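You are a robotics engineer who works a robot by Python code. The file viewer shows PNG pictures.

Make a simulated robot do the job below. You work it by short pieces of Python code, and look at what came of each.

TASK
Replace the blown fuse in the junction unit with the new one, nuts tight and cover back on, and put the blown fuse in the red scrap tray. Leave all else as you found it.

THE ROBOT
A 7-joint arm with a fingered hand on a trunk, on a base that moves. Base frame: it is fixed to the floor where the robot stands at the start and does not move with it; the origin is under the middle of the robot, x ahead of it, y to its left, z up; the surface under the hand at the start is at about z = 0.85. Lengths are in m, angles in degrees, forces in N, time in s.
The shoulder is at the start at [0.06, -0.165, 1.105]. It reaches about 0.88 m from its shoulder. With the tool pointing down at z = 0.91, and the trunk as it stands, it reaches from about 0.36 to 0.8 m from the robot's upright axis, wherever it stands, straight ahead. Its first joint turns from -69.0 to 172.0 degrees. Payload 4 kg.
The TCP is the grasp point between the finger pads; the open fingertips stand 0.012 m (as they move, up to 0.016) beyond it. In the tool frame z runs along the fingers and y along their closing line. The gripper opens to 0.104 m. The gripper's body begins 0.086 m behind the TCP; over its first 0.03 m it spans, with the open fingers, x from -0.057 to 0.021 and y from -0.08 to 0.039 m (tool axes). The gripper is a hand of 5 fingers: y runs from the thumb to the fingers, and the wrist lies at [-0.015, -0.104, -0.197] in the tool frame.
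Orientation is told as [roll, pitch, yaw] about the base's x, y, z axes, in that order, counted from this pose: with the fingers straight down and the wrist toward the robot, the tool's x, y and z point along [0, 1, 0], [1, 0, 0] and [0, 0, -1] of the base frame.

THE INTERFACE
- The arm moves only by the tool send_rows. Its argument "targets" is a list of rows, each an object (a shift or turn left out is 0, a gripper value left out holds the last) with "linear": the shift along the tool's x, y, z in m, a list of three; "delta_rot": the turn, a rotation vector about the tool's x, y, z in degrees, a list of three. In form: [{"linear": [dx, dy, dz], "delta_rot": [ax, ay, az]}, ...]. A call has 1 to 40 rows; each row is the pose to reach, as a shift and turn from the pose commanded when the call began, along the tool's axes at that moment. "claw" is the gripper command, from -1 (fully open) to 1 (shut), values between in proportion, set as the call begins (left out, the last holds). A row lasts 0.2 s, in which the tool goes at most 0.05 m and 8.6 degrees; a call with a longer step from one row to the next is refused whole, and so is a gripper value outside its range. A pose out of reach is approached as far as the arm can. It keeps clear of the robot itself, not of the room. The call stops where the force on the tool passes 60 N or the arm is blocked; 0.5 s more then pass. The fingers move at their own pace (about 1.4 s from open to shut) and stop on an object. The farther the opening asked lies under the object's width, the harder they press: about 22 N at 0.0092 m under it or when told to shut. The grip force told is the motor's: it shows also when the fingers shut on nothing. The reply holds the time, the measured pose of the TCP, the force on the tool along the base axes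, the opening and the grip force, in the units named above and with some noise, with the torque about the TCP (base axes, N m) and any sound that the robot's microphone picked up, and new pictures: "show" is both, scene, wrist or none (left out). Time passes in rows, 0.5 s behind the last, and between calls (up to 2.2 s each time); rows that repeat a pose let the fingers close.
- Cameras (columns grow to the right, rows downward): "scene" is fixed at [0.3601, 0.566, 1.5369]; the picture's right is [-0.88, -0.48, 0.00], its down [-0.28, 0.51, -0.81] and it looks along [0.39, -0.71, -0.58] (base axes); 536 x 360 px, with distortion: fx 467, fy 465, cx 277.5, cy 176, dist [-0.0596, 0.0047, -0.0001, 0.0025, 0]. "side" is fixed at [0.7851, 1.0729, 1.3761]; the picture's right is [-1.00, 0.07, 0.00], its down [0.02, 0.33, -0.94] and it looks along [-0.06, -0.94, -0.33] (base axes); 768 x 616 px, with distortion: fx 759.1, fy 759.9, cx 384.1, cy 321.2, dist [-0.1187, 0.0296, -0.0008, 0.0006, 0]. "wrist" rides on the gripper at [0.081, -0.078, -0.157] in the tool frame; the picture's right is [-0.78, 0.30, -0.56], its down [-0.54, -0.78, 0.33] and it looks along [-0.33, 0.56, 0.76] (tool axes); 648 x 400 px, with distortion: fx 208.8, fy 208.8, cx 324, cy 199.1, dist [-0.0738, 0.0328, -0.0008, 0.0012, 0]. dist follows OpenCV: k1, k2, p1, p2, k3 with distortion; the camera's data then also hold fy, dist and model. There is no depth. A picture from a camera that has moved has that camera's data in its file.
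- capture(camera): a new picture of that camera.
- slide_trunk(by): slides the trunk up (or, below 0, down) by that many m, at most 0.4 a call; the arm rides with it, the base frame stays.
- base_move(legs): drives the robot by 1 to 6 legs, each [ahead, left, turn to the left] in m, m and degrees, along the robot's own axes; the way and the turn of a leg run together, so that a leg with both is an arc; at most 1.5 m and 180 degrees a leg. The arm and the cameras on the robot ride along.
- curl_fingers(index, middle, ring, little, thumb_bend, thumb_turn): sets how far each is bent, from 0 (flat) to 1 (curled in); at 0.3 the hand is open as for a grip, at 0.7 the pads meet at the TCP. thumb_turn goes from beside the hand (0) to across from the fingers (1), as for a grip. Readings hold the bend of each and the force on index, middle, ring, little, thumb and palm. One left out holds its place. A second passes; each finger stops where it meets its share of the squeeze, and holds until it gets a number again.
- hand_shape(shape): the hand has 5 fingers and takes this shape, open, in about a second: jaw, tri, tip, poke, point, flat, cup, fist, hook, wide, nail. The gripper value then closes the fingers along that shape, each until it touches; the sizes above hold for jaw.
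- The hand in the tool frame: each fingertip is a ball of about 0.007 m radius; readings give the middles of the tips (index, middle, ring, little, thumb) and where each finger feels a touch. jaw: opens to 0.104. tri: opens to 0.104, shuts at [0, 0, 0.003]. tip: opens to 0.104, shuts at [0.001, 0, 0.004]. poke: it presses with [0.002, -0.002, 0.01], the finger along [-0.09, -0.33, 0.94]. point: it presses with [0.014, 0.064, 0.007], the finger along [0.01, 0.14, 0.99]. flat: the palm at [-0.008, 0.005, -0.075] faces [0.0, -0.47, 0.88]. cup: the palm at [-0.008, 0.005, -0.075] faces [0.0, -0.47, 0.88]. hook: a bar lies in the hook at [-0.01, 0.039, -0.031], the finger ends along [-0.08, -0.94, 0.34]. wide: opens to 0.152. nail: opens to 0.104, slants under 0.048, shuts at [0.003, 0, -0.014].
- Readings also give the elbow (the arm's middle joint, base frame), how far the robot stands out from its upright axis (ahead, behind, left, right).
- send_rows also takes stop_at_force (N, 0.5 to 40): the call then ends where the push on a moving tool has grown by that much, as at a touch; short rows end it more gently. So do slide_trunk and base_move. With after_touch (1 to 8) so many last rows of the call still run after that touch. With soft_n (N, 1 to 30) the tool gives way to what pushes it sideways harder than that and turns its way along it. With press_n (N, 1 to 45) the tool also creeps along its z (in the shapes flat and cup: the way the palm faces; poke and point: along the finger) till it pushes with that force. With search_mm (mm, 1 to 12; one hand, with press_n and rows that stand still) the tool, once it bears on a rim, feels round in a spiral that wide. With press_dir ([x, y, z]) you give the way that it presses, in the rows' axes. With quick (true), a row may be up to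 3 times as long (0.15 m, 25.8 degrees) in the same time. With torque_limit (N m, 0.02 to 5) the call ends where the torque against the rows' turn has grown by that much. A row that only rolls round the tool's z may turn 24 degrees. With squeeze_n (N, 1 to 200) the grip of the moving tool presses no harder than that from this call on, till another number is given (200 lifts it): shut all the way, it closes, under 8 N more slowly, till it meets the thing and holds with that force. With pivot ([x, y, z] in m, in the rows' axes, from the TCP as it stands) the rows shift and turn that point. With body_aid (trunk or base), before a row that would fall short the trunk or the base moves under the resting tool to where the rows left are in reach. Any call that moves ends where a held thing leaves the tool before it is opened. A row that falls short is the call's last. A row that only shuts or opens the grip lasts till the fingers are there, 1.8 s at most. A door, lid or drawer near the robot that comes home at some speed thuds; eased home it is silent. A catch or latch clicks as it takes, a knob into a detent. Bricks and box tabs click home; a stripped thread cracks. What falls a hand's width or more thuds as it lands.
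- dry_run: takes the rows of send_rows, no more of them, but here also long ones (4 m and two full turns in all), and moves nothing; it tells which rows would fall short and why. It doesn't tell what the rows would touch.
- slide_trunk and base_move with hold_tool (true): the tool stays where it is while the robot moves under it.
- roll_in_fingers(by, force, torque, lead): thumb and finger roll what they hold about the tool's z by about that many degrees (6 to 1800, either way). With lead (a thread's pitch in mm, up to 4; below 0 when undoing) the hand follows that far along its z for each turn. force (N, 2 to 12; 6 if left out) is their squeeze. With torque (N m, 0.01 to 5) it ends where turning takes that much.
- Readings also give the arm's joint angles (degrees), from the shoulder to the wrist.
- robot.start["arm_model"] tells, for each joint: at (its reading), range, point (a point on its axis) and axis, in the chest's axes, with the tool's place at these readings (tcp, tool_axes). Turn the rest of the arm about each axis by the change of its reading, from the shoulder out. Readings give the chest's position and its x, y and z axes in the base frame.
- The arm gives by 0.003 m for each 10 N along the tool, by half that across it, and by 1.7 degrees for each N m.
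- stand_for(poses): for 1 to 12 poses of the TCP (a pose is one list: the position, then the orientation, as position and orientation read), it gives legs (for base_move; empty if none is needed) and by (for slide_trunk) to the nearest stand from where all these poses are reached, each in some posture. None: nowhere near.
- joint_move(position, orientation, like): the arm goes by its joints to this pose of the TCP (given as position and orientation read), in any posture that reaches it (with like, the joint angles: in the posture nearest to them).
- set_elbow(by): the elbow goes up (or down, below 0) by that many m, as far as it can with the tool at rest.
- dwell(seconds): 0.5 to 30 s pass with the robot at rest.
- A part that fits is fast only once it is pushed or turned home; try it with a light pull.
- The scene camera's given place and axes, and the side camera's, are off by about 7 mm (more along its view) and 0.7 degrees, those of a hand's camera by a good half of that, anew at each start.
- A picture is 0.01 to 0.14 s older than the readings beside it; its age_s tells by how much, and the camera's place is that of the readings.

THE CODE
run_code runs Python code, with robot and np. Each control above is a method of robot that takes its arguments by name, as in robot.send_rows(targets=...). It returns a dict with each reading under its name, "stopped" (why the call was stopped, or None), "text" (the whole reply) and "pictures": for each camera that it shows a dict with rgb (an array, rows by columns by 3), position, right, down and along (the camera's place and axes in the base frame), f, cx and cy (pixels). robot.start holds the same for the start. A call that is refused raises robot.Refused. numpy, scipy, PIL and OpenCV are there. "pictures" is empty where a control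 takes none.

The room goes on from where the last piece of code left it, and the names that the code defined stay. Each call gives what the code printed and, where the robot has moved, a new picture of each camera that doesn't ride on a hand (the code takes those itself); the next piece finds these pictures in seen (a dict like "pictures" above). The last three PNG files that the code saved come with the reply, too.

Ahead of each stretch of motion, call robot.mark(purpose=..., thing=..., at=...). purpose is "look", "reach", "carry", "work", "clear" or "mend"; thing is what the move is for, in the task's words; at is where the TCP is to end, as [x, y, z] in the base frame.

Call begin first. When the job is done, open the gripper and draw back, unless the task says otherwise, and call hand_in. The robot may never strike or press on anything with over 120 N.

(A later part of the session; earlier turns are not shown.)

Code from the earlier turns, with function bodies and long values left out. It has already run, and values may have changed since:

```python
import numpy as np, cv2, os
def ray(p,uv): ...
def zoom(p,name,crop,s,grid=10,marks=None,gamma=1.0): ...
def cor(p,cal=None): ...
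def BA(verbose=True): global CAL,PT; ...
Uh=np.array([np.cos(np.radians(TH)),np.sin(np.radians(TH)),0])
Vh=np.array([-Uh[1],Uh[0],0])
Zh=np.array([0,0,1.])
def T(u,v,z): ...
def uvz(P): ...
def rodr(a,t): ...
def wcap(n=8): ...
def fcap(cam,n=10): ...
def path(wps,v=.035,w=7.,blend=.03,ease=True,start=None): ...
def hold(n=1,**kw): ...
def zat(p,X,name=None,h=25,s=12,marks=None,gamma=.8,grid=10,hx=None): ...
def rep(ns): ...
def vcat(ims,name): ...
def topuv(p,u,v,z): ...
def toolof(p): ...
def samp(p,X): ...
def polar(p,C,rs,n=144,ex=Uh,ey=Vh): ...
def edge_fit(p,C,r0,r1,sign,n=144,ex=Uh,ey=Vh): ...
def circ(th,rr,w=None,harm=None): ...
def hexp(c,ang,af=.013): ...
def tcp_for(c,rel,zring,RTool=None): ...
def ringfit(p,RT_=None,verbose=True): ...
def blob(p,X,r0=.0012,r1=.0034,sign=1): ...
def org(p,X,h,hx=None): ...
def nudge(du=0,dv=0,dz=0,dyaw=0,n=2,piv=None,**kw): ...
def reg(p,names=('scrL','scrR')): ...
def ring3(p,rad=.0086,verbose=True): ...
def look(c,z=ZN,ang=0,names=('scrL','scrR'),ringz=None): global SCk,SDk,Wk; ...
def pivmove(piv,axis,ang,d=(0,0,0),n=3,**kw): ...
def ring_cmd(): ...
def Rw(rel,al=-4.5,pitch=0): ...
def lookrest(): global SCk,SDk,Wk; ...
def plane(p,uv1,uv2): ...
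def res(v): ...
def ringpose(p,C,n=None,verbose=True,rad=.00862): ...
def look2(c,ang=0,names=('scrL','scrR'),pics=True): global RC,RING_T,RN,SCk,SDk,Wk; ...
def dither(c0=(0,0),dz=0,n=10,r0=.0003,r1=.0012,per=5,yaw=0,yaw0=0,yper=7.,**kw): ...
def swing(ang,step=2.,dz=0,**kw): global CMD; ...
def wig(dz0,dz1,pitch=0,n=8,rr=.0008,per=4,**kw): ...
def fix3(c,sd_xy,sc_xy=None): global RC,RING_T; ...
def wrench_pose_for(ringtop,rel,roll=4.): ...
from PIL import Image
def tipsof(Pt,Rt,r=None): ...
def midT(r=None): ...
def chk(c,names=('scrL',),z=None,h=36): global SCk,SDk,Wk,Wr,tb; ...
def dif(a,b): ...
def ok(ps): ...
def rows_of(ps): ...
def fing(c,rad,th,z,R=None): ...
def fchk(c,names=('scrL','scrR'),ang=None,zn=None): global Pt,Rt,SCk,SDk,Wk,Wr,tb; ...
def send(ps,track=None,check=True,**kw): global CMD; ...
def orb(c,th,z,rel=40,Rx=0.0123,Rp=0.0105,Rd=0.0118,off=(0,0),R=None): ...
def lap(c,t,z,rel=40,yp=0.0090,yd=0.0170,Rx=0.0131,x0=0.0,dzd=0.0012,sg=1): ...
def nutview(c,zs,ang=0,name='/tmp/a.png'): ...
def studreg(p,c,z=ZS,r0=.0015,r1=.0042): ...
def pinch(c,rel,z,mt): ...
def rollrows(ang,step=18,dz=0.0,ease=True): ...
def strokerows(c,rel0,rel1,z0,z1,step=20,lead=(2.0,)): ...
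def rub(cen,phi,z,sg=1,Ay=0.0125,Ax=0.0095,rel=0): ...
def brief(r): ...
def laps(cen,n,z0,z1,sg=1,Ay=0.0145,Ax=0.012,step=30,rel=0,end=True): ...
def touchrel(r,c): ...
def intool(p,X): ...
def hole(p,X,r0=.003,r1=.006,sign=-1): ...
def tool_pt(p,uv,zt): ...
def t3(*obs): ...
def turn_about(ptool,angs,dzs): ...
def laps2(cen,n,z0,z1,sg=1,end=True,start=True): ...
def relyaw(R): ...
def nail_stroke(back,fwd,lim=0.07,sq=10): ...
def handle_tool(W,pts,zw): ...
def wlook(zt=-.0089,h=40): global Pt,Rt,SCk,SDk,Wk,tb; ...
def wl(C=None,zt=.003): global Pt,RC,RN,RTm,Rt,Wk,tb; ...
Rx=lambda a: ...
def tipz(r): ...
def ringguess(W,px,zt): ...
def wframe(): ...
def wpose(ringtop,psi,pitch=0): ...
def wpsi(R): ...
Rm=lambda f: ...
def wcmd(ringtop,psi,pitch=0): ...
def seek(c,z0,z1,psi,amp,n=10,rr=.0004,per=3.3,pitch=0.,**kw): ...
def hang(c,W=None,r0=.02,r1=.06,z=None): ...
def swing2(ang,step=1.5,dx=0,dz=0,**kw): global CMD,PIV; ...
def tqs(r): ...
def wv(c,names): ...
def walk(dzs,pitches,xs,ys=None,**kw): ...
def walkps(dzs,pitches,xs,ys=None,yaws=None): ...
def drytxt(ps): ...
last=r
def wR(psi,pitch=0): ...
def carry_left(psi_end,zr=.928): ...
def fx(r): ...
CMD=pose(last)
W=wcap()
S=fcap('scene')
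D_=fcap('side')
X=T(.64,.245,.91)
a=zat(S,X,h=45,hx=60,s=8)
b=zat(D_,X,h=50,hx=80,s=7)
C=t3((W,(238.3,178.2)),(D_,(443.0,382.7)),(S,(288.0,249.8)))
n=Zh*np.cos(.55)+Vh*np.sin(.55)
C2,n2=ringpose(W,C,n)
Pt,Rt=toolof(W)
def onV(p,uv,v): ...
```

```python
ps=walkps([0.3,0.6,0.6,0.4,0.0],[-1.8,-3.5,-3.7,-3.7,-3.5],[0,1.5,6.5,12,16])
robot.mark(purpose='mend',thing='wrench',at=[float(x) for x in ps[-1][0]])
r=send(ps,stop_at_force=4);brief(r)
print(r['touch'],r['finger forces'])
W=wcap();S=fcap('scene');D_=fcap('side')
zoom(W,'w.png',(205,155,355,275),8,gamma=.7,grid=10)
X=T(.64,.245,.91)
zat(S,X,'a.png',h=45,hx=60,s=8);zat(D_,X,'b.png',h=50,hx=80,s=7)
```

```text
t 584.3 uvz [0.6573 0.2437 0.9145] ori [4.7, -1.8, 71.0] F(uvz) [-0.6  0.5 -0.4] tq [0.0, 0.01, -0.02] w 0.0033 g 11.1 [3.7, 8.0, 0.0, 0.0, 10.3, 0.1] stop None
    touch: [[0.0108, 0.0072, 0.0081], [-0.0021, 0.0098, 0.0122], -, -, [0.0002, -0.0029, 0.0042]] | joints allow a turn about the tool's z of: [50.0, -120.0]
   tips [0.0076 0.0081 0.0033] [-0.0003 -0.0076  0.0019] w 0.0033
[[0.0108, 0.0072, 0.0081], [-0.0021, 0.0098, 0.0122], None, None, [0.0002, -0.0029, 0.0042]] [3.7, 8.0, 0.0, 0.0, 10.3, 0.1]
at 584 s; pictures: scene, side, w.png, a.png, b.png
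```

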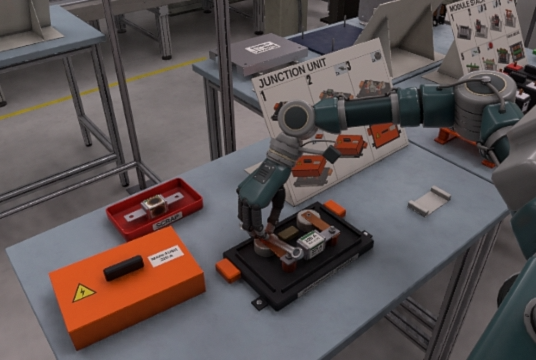

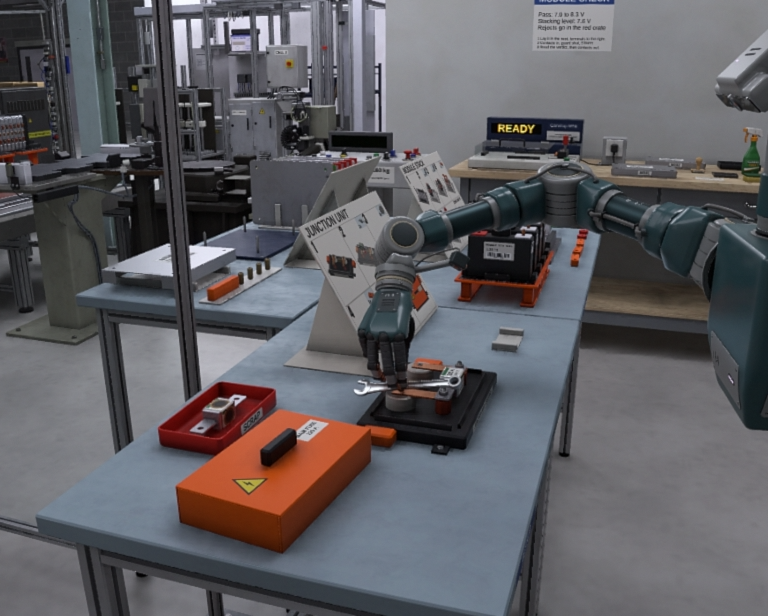

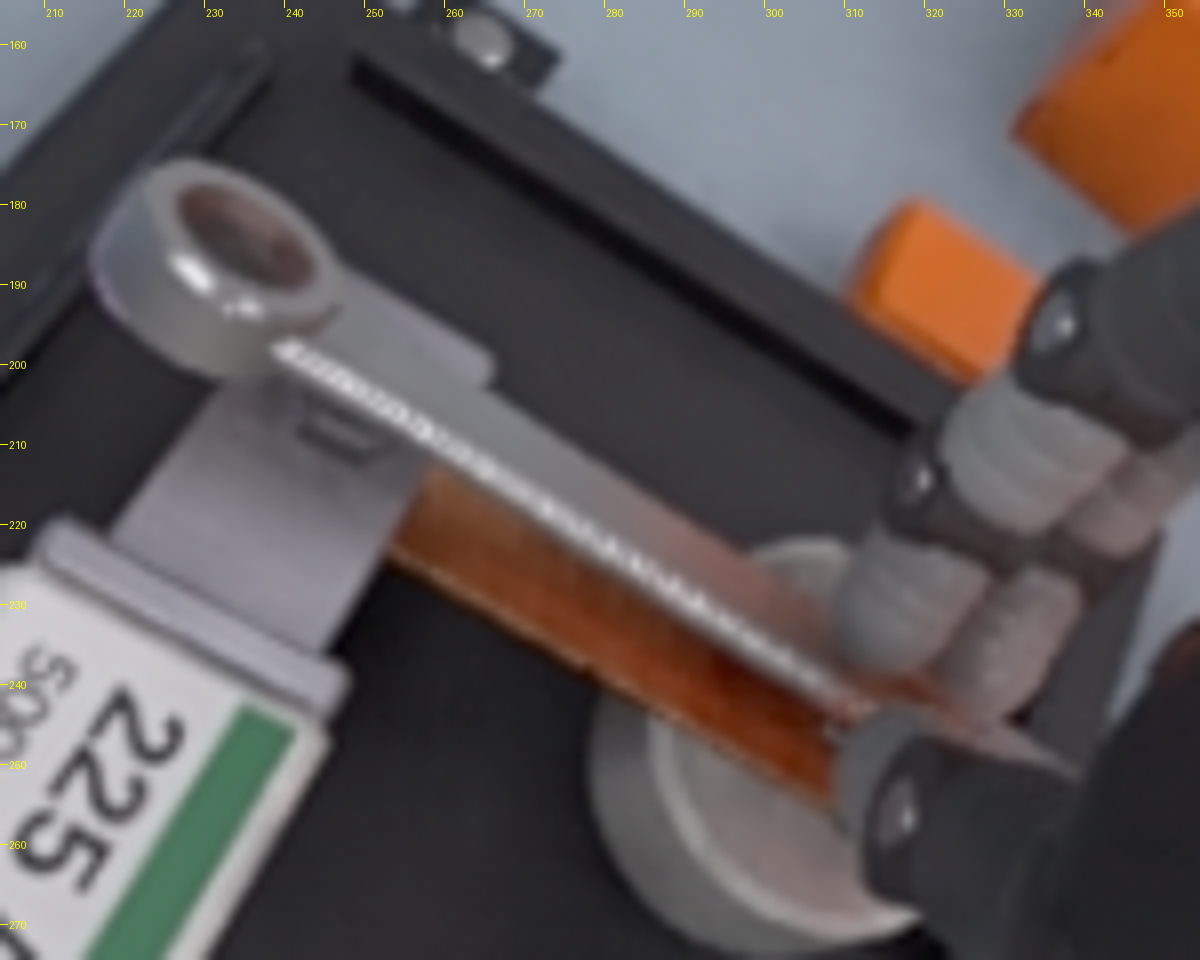

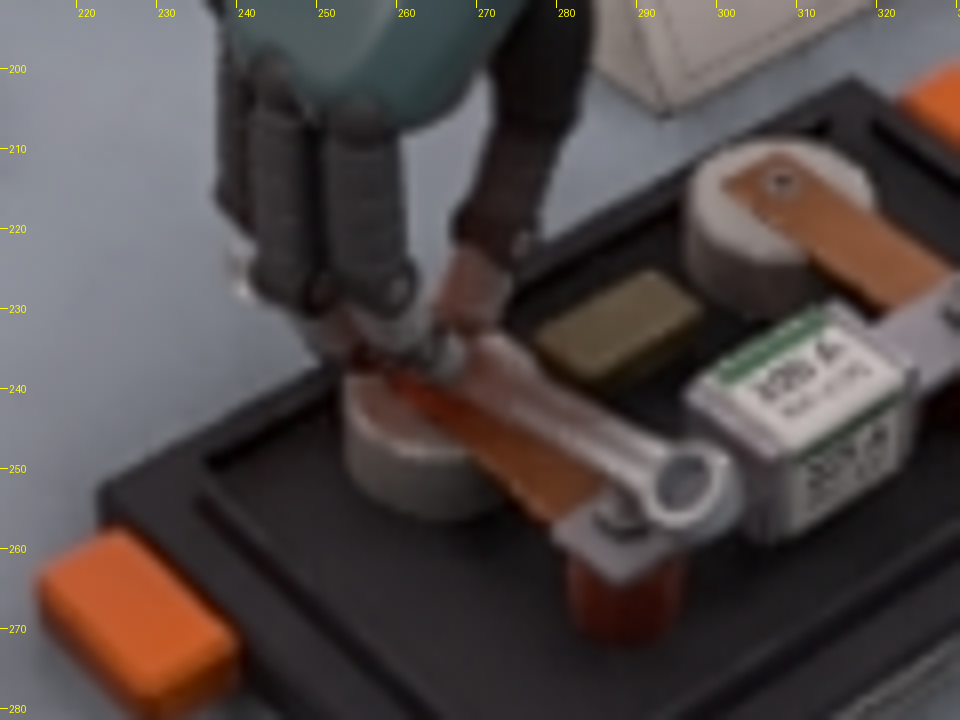

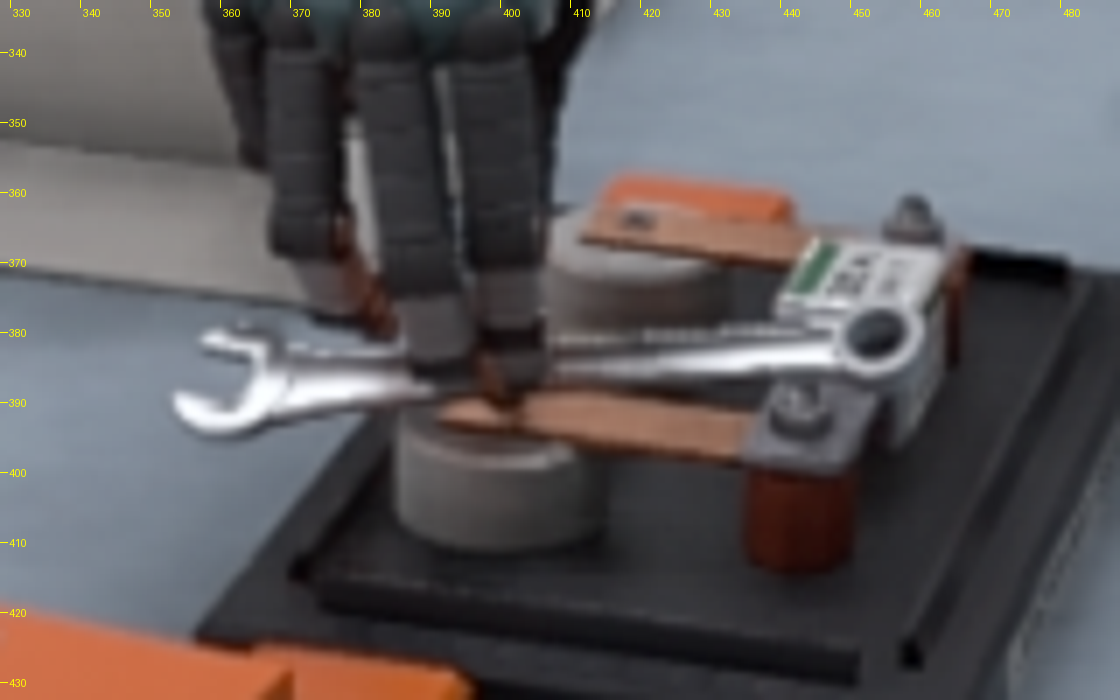

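```python
C=t3((W,(235.3,183.8)),(D_,(453.5,380.0)),(S,(295.6,251.6)))
print(uvz(C))
C2,n2=ringpose(W,C,n2)
Pt,Rt=toolof(W)
print(uvz(Pt))
for t in last['touch']:
    if t is not None: print('touch',uvz(Pt+Rt@np.array(t)))
print(uvz(t3((D_,(354,390)),(S,(240.5,227.5)))))
for uv in [(447,382),(410,385),(384,386),(367,387)]: print(uv,onV(D_,uv,.2445))
reg(W,['cRv'] ) if False else None
print(PT.keys())
zat(W,T(.62,.2457,.9),'w.png',h=60,hx=80,s=7,marks=np.array([T(.5858,.2457,.911),T(.5858,.2457,.9055),T(.5858,.2457,.899),T(.6668,.235,.897),T(.6546,.2455,.8983),T(.6,.235,.897),T(.6,.2566,.897)]),gamma=.7)
```

```text
[0.57031949 0.24236934 0.92349386]
ring [0.5698 0.2411 0.924 ] lean U,V deg [ 6.3 30.5] | tool [ 0.0868  0.0027 -0.0025] [-3.8 31.7] rms 1.01
[0.65615007 0.24258106 0.91434694]
touch [0.64440365 0.24948843 0.90738992]
touch [0.65678849 0.25279704 0.90232545]
touch [0.65572797 0.23979043 0.91008969]
[0.72463334 0.25869819 0.88941709]
(447, 382) [0.58011199 0.2445     0.91991145]
(410, 385) [0.63929289 0.2445     0.90713456]
(384, 386) [0.68215519 0.2445     0.89975537]
(367, 387) [0.71077747 0.2445     0.89420596]
dict_keys(['A', 'B', 'C', 'D', 't1', 't2', 't3', 'l1', 'l2', 'l3', 'Db', 'Ab', 'sTL', 'sTR', 'scr', 'fh1', 'tabFL', 'ring', 'scrL', 'scrR', 'scrF', 'studL', 'studR', 'barLL', 'barLR', 'barRL'])
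at 584 s; pictures: w.png
```

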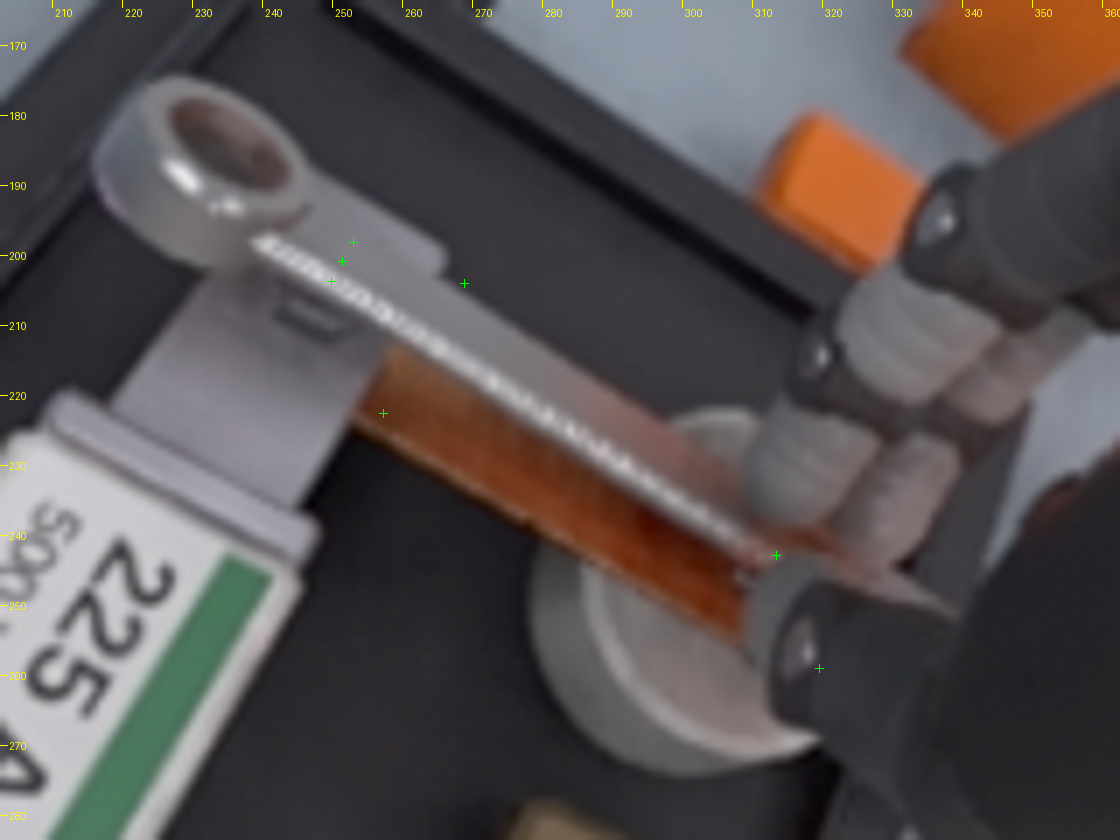

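```python
ps=walkps([1.5,5,9,12],[0.3,1.0,1.8,2.5],[0,0,0,0],yaws=[-1,-2.3,-3.5,-4])
robot.mark(purpose='carry',thing='wrench',at=[float(x) for x in ps[-1][0]])
r=send(ps,stop_at_force=4);brief(r)
print(r['touch'],r['finger forces'])
W=wcap();S=fcap('scene');D_=fcap('side')
zoom(W,'w.png',(205,155,355,275),8,gamma=.7,grid=10)
X=T(.64,.245,.91)
zat(D_,X,'b.png',h=50,hx=80,s=7)
Pt,Rt=toolof(W)
C2,n2=ringpose(W,Pt+Rt@np.array([.0868,.0027,-.0025]),rodr(Zh,np.radians(-4))@n2)
```

```text
t 585.5 uvz [0.6562 0.2435 0.9268] ori [2.1, -1.8, 67.0] F(uvz) [-0.3  0.7 -0.2] tq [-0.03, 0.03, -0.02] w 0.0033 g 11.8 [3.9, 7.9, 0.1, 0.0, 10.4, 0.0] stop None
    touch: [[0.0108, 0.0068, 0.0089], [-0.002, 0.0096, 0.0128], -, -, [-0.0006, -0.0033, 0.0035]] | joints allow a turn about the tool's z of: [40.0, -130.0]
   tips [0.0076 0.0081 0.0033] [-0.0003 -0.0076  0.0019] w 0.0033
[[0.0108, 0.0068, 0.0089], [-0.002, 0.0096, 0.0128], None, None, [-0.0006, -0.0033, 0.0035]] [3.9, 7.9, 0.1, 0.0, 10.4, 0.0]
ring [0.57  0.246 0.931] lean U,V deg [ 6.1 29.3] | tool [ 0.0869  0.0029 -0.0011] [-3.6 30.9] rms 1.34
at 586 s; pictures: scene, side, w.png, b.png
```

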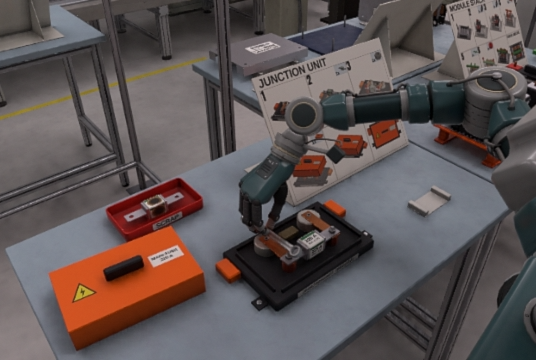

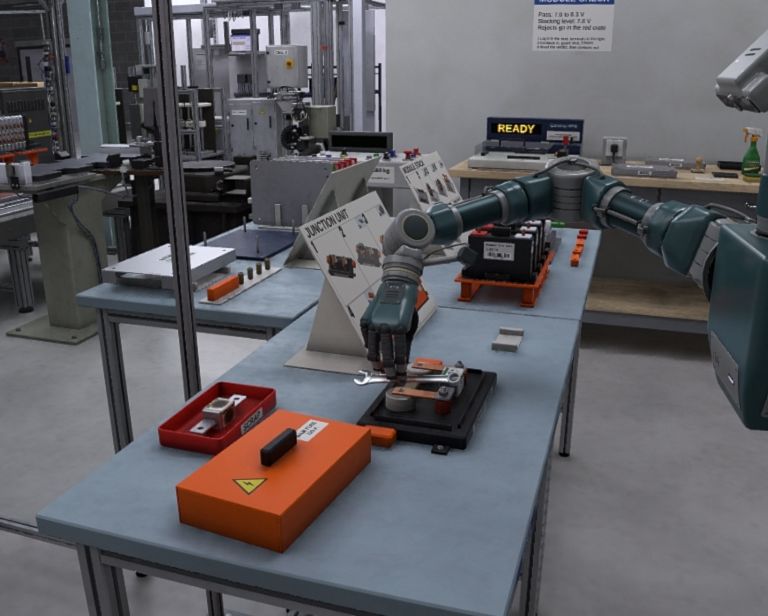

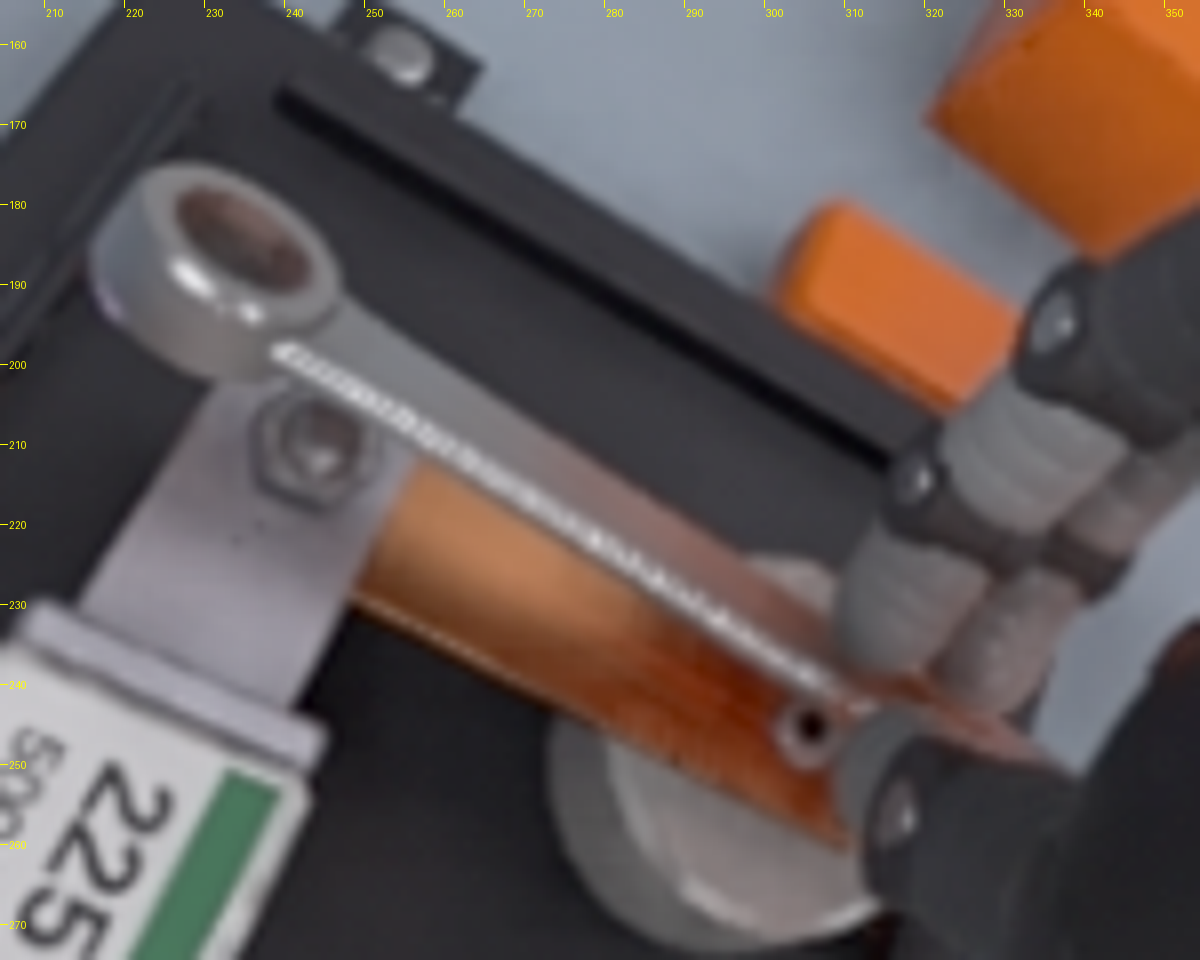

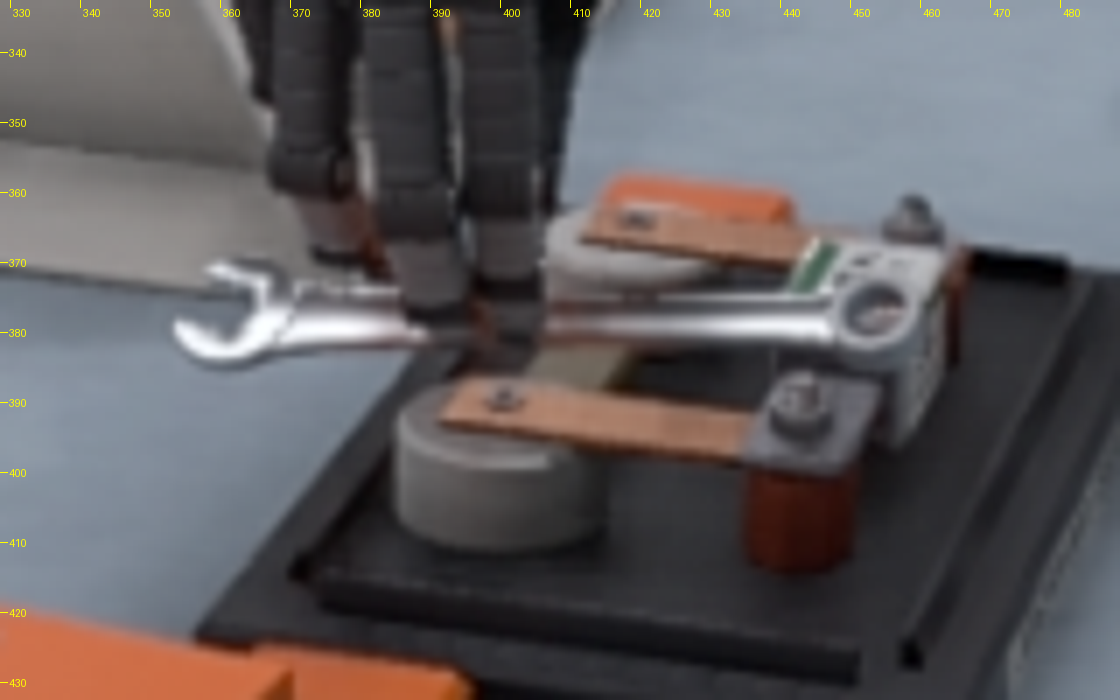

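```python
ex=np.array([.0872,-.0024,-.0054]);ex/=np.linalg.norm(ex)
nn=np.array([-.063,.514,-.855]);nn-=(nn@ex)*ex;nn/=np.linalg.norm(nn)
Ft=np.c_[ex,np.cross(nn,ex),nn]          # wrench frame in tool
ringmid_t=np.array([.0872,.0006,.0028])
def wrench_R(rel,resid):
    e=rodr(Zh,np.radians(rel))@Vh; side=rodr(Zh,np.radians(rel))@Uh
    n=Zh*np.cos(np.radians(resid))+side*np.sin(np.radians(resid))
    return np.c_[e,np.cross(n,e),n]@Ft.T
Rf=wrench_R(-1,8);Pf=T(.5476,-.0746,.8663+.002)-Rf@ringmid_t
print(uvz(Pf),'tool y',uvz(Rf[:,1]),'z',uvz(Rf[:,2]),'x',uvz(Rf[:,0]))
wps=[(T(.648,.215,.942),wrench_R(80,29)),(T(.590,.04,.941),wrench_R(38,20)),(Pf+T(.003,.022,.032),wrench_R(4,9)),(Pf+Zh*.009,Rf)]
ps=path(wps,v=.03,w=6.)
print(len(ps),ok(ps))
tail_t=ringmid_t-ex*.162
for P,R in ps: print(uvz(P).round(3),'ring',uvz(P+R@ringmid_t).round(3),'tail',uvz(P+R@tail_t).round(3),'thumbbase',uvz(P+R@np.array([0,-.08,-.086])).round(3))
print(robot.dry_run(targets=rows_of(ps))['text'])
```

```text
[ 0.54014885 -0.16129415  0.87467536] tool y [ 0.92006097 -0.04352386  0.38935008] z [ 0.38605177 -0.06853287 -0.91992786] x [ 0.06672209  0.99669901 -0.04625195]
18 True
[0.655 0.235 0.931] ring [0.568 0.242 0.929] tail [0.729 0.234 0.918] thumbbase [0.649 0.152 1.014]
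[0.65  0.22  0.938] ring [0.564 0.235 0.932] tail [0.724 0.212 0.928] thumbbase [0.633 0.138 1.021]
[0.643 0.2   0.941] ring [0.56  0.224 0.933] tail [0.717 0.186 0.933] thumbbase [0.616 0.121 1.023]
[0.636 0.177 0.942] ring [0.555 0.209 0.933] tail [0.708 0.156 0.935] thumbbase [0.6   0.099 1.022]
[0.628 0.154 0.942] ring [0.55  0.193 0.933] tail [0.698 0.126 0.935] thumbbase [0.584 0.078 1.02 ]
[0.62  0.13  0.942] ring [0.547 0.177 0.932] tail [0.687 0.095 0.935] thumbbase [0.567 0.058 1.018]
[0.612 0.106 0.941] ring [0.544 0.161 0.932] tail [0.675 0.065 0.935] thumbbase [0.552 0.038 1.016]
[0.604 0.083 0.941] ring [0.542 0.144 0.933] tail [0.663 0.036 0.934] thumbbase [0.537 0.02  1.014]
[0.596 0.059 0.941] ring [0.541 0.126 0.933] tail [0.65  0.006 0.934] thumbbase [0.522 0.002 1.012]
[0.589 0.034 0.939] ring [0.54  0.106 0.931] tail [ 0.638 -0.024  0.932] thumbbase [ 0.508 -0.017  1.007]
[0.581 0.007 0.935] ring [0.54  0.083 0.927] tail [ 0.625 -0.055  0.928] thumbbase [ 0.495 -0.037  1.   ]
[ 0.574 -0.021  0.929] ring [0.54  0.059 0.921] tail [ 0.612 -0.086  0.923] thumbbase [ 0.482 -0.057  0.992]
[ 0.567 -0.048  0.924] ring [0.54  0.034 0.916] tail [ 0.599 -0.117  0.918] thumbbase [ 0.47  -0.077  0.984]
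[ 0.56  -0.076  0.919] ring [0.541 0.009 0.911] tail [ 0.586 -0.147  0.913] thumbbase [ 0.459 -0.096  0.976]
[ 0.553 -0.103  0.914] ring [ 0.542 -0.017  0.906] tail [ 0.572 -0.176  0.908] thumbbase [ 0.449 -0.115  0.967]
[ 0.546 -0.13   0.906] ring [ 0.543 -0.043  0.899] tail [ 0.559 -0.204  0.9  ] thumbbase [ 0.44  -0.133  0.957]
[ 0.541 -0.153  0.892] ring [ 0.546 -0.066  0.886] tail [ 0.548 -0.228  0.886] thumbbase [ 0.434 -0.147  0.941]
[ 0.54  -0.161  0.884] ring [ 0.548 -0.075  0.877] tail [ 0.545 -0.237  0.877] thumbbase [ 0.433 -0.152  0.932]
every row is in reach
fingertips at the last pose, as now bent (base frame): [[0.456, -0.345, 0.885], [0.452, -0.358, 0.886], [0.431, -0.371, 0.89], [0.399, -0.364, 0.95], [0.438, -0.345, 0.88]]
at 586 s; pictures: scene, side
```

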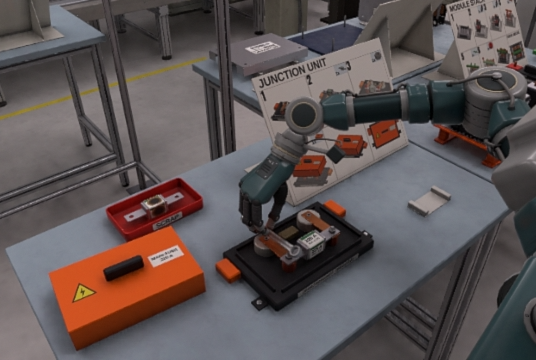

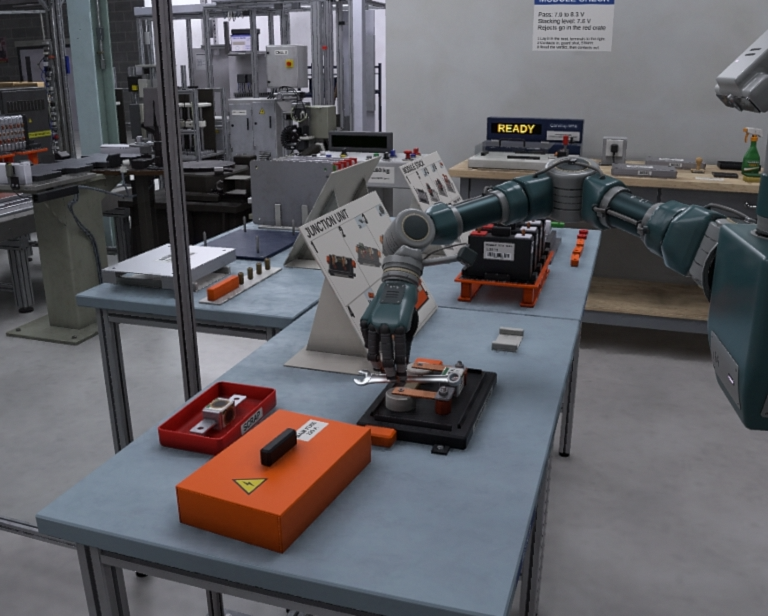

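```python
wps=[(T(.650,.222,.945),wrench_R(82,29)),(T(.590,.04,.943),wrench_R(38,20)),(Pf+T(.003,.022,.032),wrench_R(4,9)),(Pf+Zh*.009,Rf)]
ps=path(wps,v=.028,w=5.6)
robot.mark(purpose='carry',thing='wrench',at=[float(x) for x in Pf])
r=send(ps);brief(r)
print(r['touch'],r['finger forces'])
W=wcap();S=fcap('scene');D_=fcap('side')
Image.fromarray(W['rgb']).resize((1296,800),Image.LANCZOS).save('w.png')
X=T(.545,-.15,.87)
zat(D_,X,'b.png',h=35,hx=50,s=10);zat(S,X,'a.png',h=35,hx=50,s=10)
Pt,Rt=toolof(W)
C2,n2=ringpose(W,Pt+Rt@np.array([.0868,.0028,-.0015]),Rt@nn)
```

```text
t 590.5 uvz [ 0.5408 -0.1624  0.8841] ori [-3.0, -23.2, -23.8] F(uvz) [-0.4  0.1 -0.4] tq [-0.01, 0.04, 0.01] w 0.0032 g 11.2 [3.6, 8.0, 0.0, 0.0, 10.4, 0.0] stop None
    touch: [[0.0111, 0.0074, 0.0094], [-0.0021, 0.0097, 0.012], -, -, [0.0, -0.0026, 0.0036]] | joints allow a turn about the tool's z of: [80.0, -190.0]
   tips [0.0076 0.0081 0.0033] [-0.0003 -0.0076  0.0019] w 0.0032
[[0.0111, 0.0074, 0.0094], [-0.0021, 0.0097, 0.012], None, None, [0.0, -0.0026, 0.0036]] [3.6, 8.0, 0.0, 0.0, 10.4, 0.0]
ring [ 0.5475 -0.0747  0.881 ] lean U,V deg [ 9.4 -0.8] | tool [ 0.0867  0.0016 -0.0004] [-3.  30.9] rms 0.7
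at 591 s; pictures: scene, side, w.png, b.png, a.png
```

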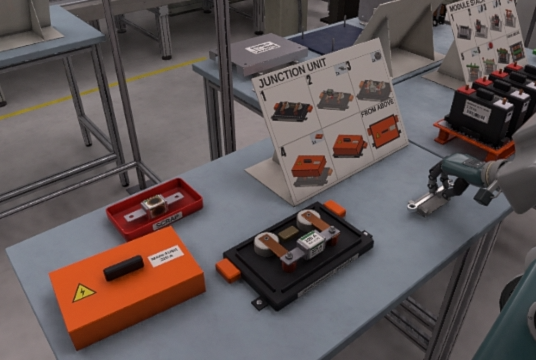

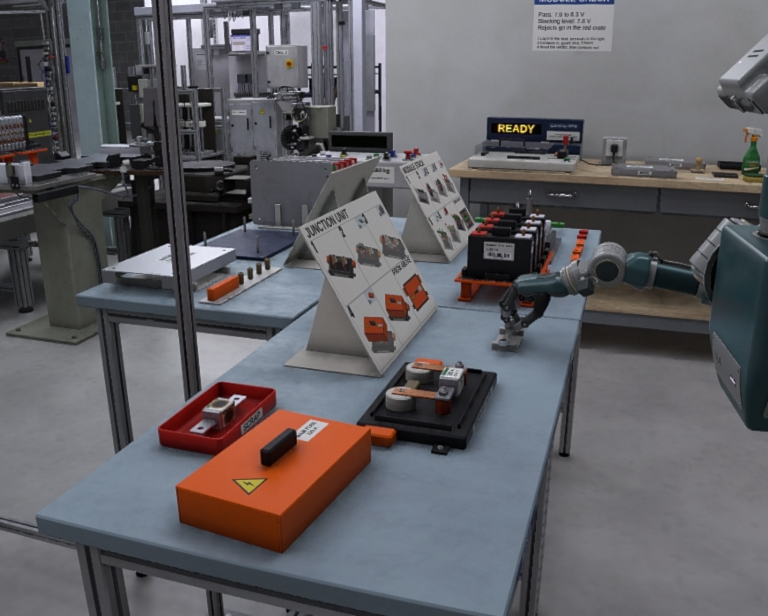

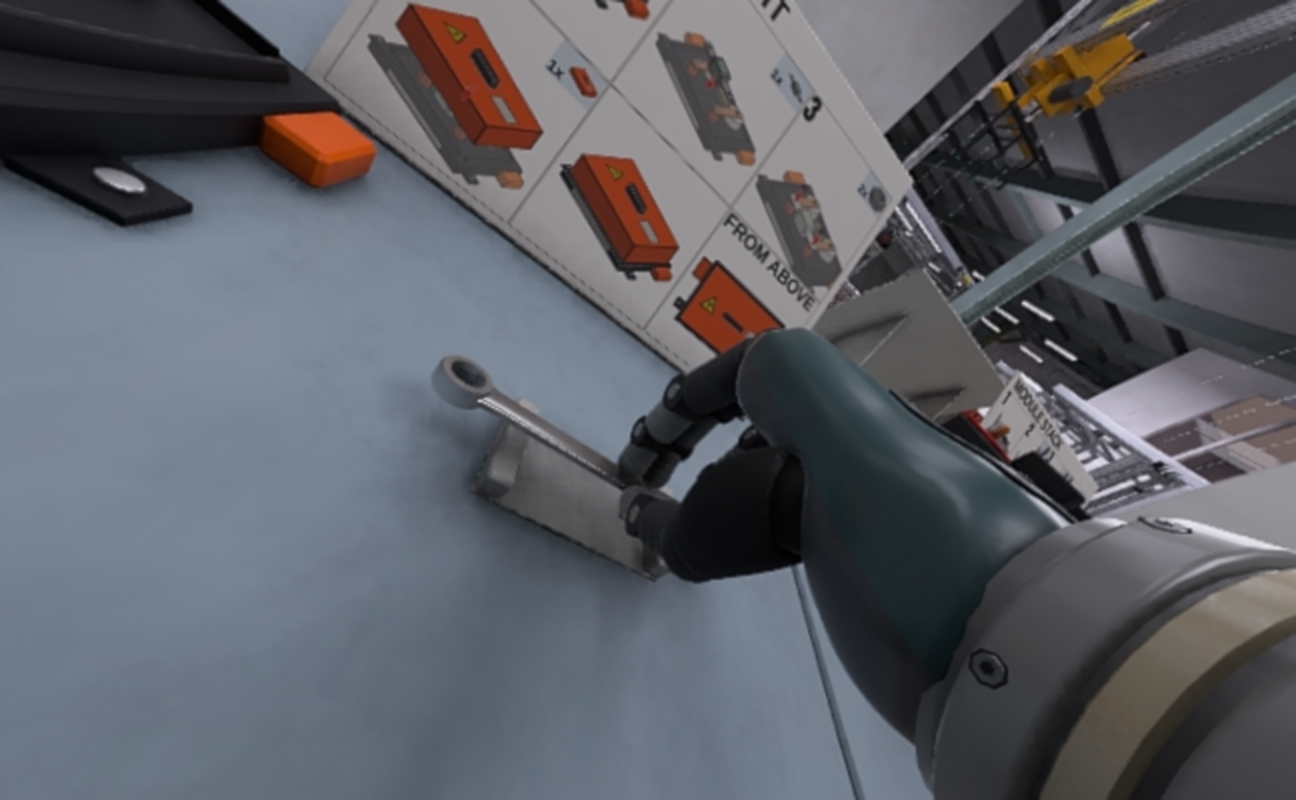

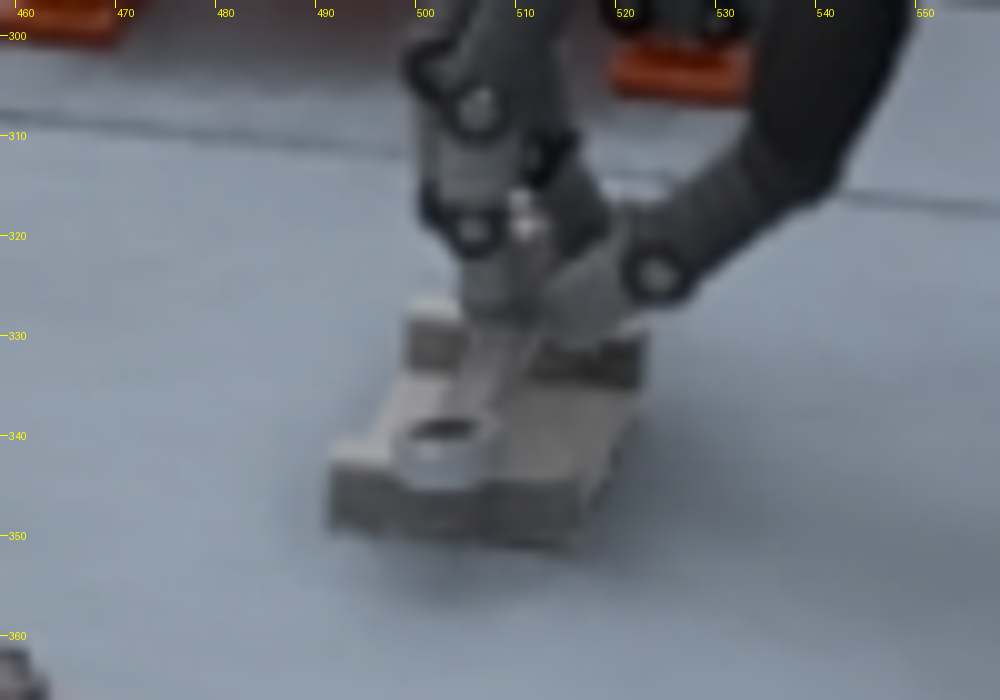

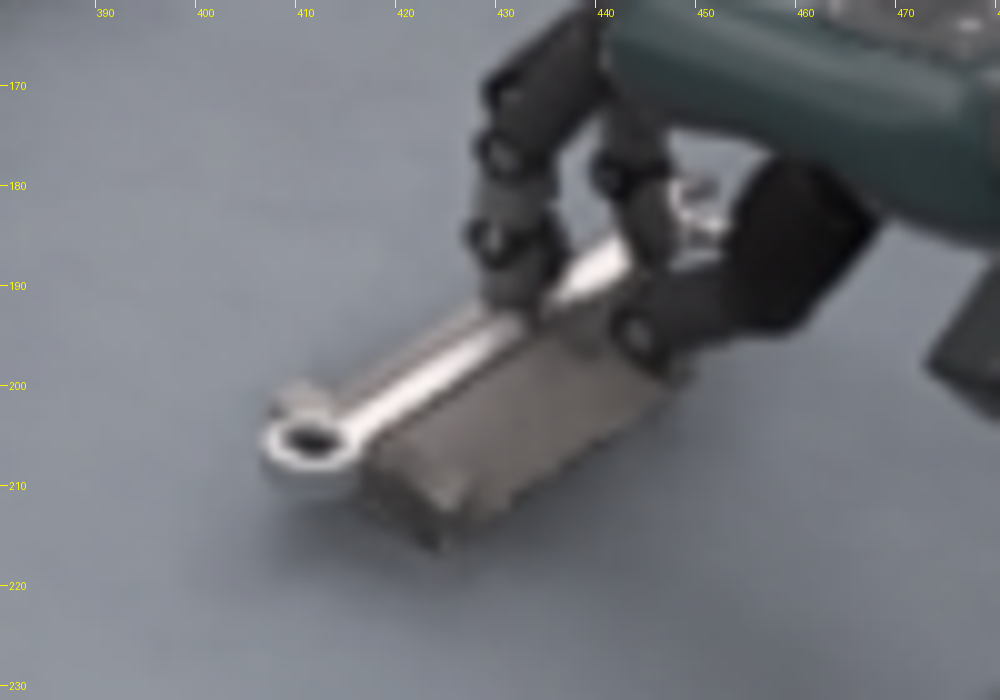

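```python
P0,R0=CMD
ps=[(P0-Zh*d*1e-3,R0) for d in (4,7,8.5,10,11)]
r=send(ps,stop_at_force=2);brief(r)
print(r['touch'],r['finger forces'])
W=wcap();Pt,Rt=toolof(W)
C2,n2=ringpose(W,Pt+Rt@np.array([.0868,.0016,-.0004]),Rt@nn)
zoom(W,'w.png',(200,160,360,300),7,gamma=.7,grid=10)
```

```text
t 592.0 uvz [ 0.5396 -0.1616  0.8775] ori [-2.9, -23.3, -23.8] F(uvz) [ 0.2 -0.8  2.4] tq [0.02, 0.0, -0.01] w 0.0 g 0.0 [0.1, 0.1, 0.1, 0.1, 0.0, 0.1] stop stopped in row 5: the force on the tool changed by as much as was asked; the commanded pose now lies on the row's line, as far along as the tool got
    joints allow a turn about the tool's z of: [80.0, -190.0] | stopped in row 5: the force on the tool changed by as much as was asked; the commanded pose now lies on the row's line, as far along as the tool got
   tips [0.0071 0.0063 0.0016] [ 0.0015 -0.0039  0.0013] w 0.0
Traceback (most recent call last):
  File "code254", line 5, in <module>
    print(r['touch'],r['finger forces'])
          ~^^^^^^^^^
KeyError: 'touch'
at 592 s; pictures: scene, side
```

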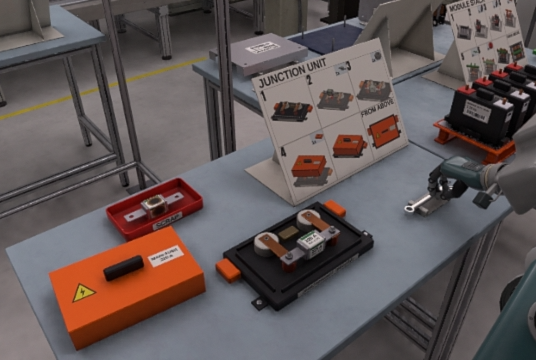

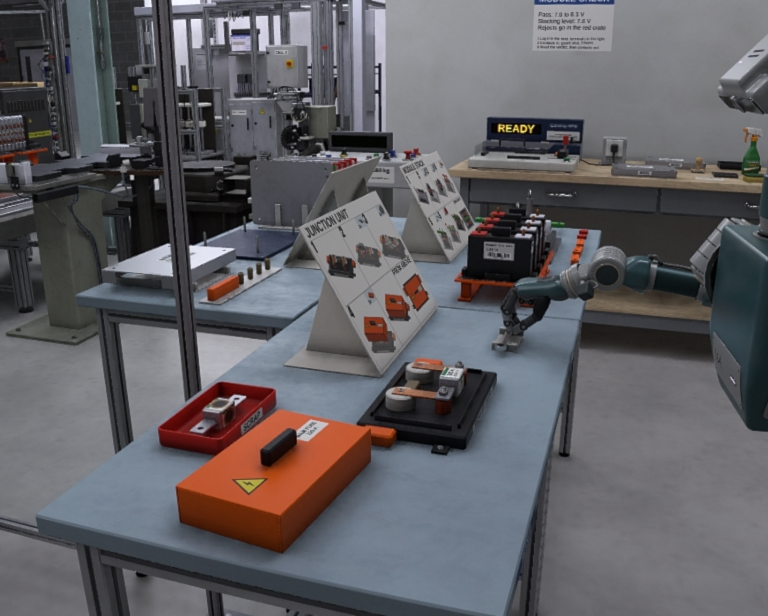

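```python
print(last['text'])
W=wcap();S=fcap('scene');D_=fcap('side')
zoom(W,'w.png',(200,160,360,300),7,gamma=.7,grid=10)
X=T(.545,-.15,.87)
zat(D_,X,'b.png',h=35,hx=50,s=10);zat(S,X,'a.png',h=35,hx=50,s=10)
```

```text
clock: 592.0
position: [0.4428, -0.3481, 0.8775]
orientation: [-2.9, -23.3, -23.8]
wrist_force: [-0.1, -0.8, 2.4]
torque: [0.02, 0.0, -0.01]
gripper_width: 0.0
finger_force: 0.0
shape: fingers
bend: [0.71, 0.72, 0.73, 1.0, 0.68, 1.0]
finger forces: [0.1, 0.1, 0.1, 0.1, 0.0, 0.1]
fingertips: [[0.0071, 0.0063, 0.0016], [-0.0073, 0.0038, -0.0007], [-0.0264, 0.0001, -0.0047], [-0.0379, -0.0055, -0.0712], [0.0015, -0.0039, 0.0013]]
joint angles: [123.9, 133.0, -121.3, 119.4, 60.6, -36.6, 5.2]
elbow: [-0.0064, -0.1476, 0.9885]
joints allow a turn about the tool's z of: [80.0, -190.0]
trunk travel left (down, up): [-0.616, 0.294]
robot x, y, heading: [0.2055, 0.2461, -12.9]
stands out: [0.4, 0.24, 0.24, 0.578]
chest position: [0.2003, 0.2405, 1.1209]
chest axes: [[0.9749, -0.2225, 0.0003], [0.2225, 0.9749, 0.0038], [-0.0011, -0.0036, 1.0]]
stopped in row 5: the force on the tool changed by as much as was asked; the commanded pose now lies on the row's line, as far along as the tool got
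at 592 s; pictures: w.png, b.png, a.png
```

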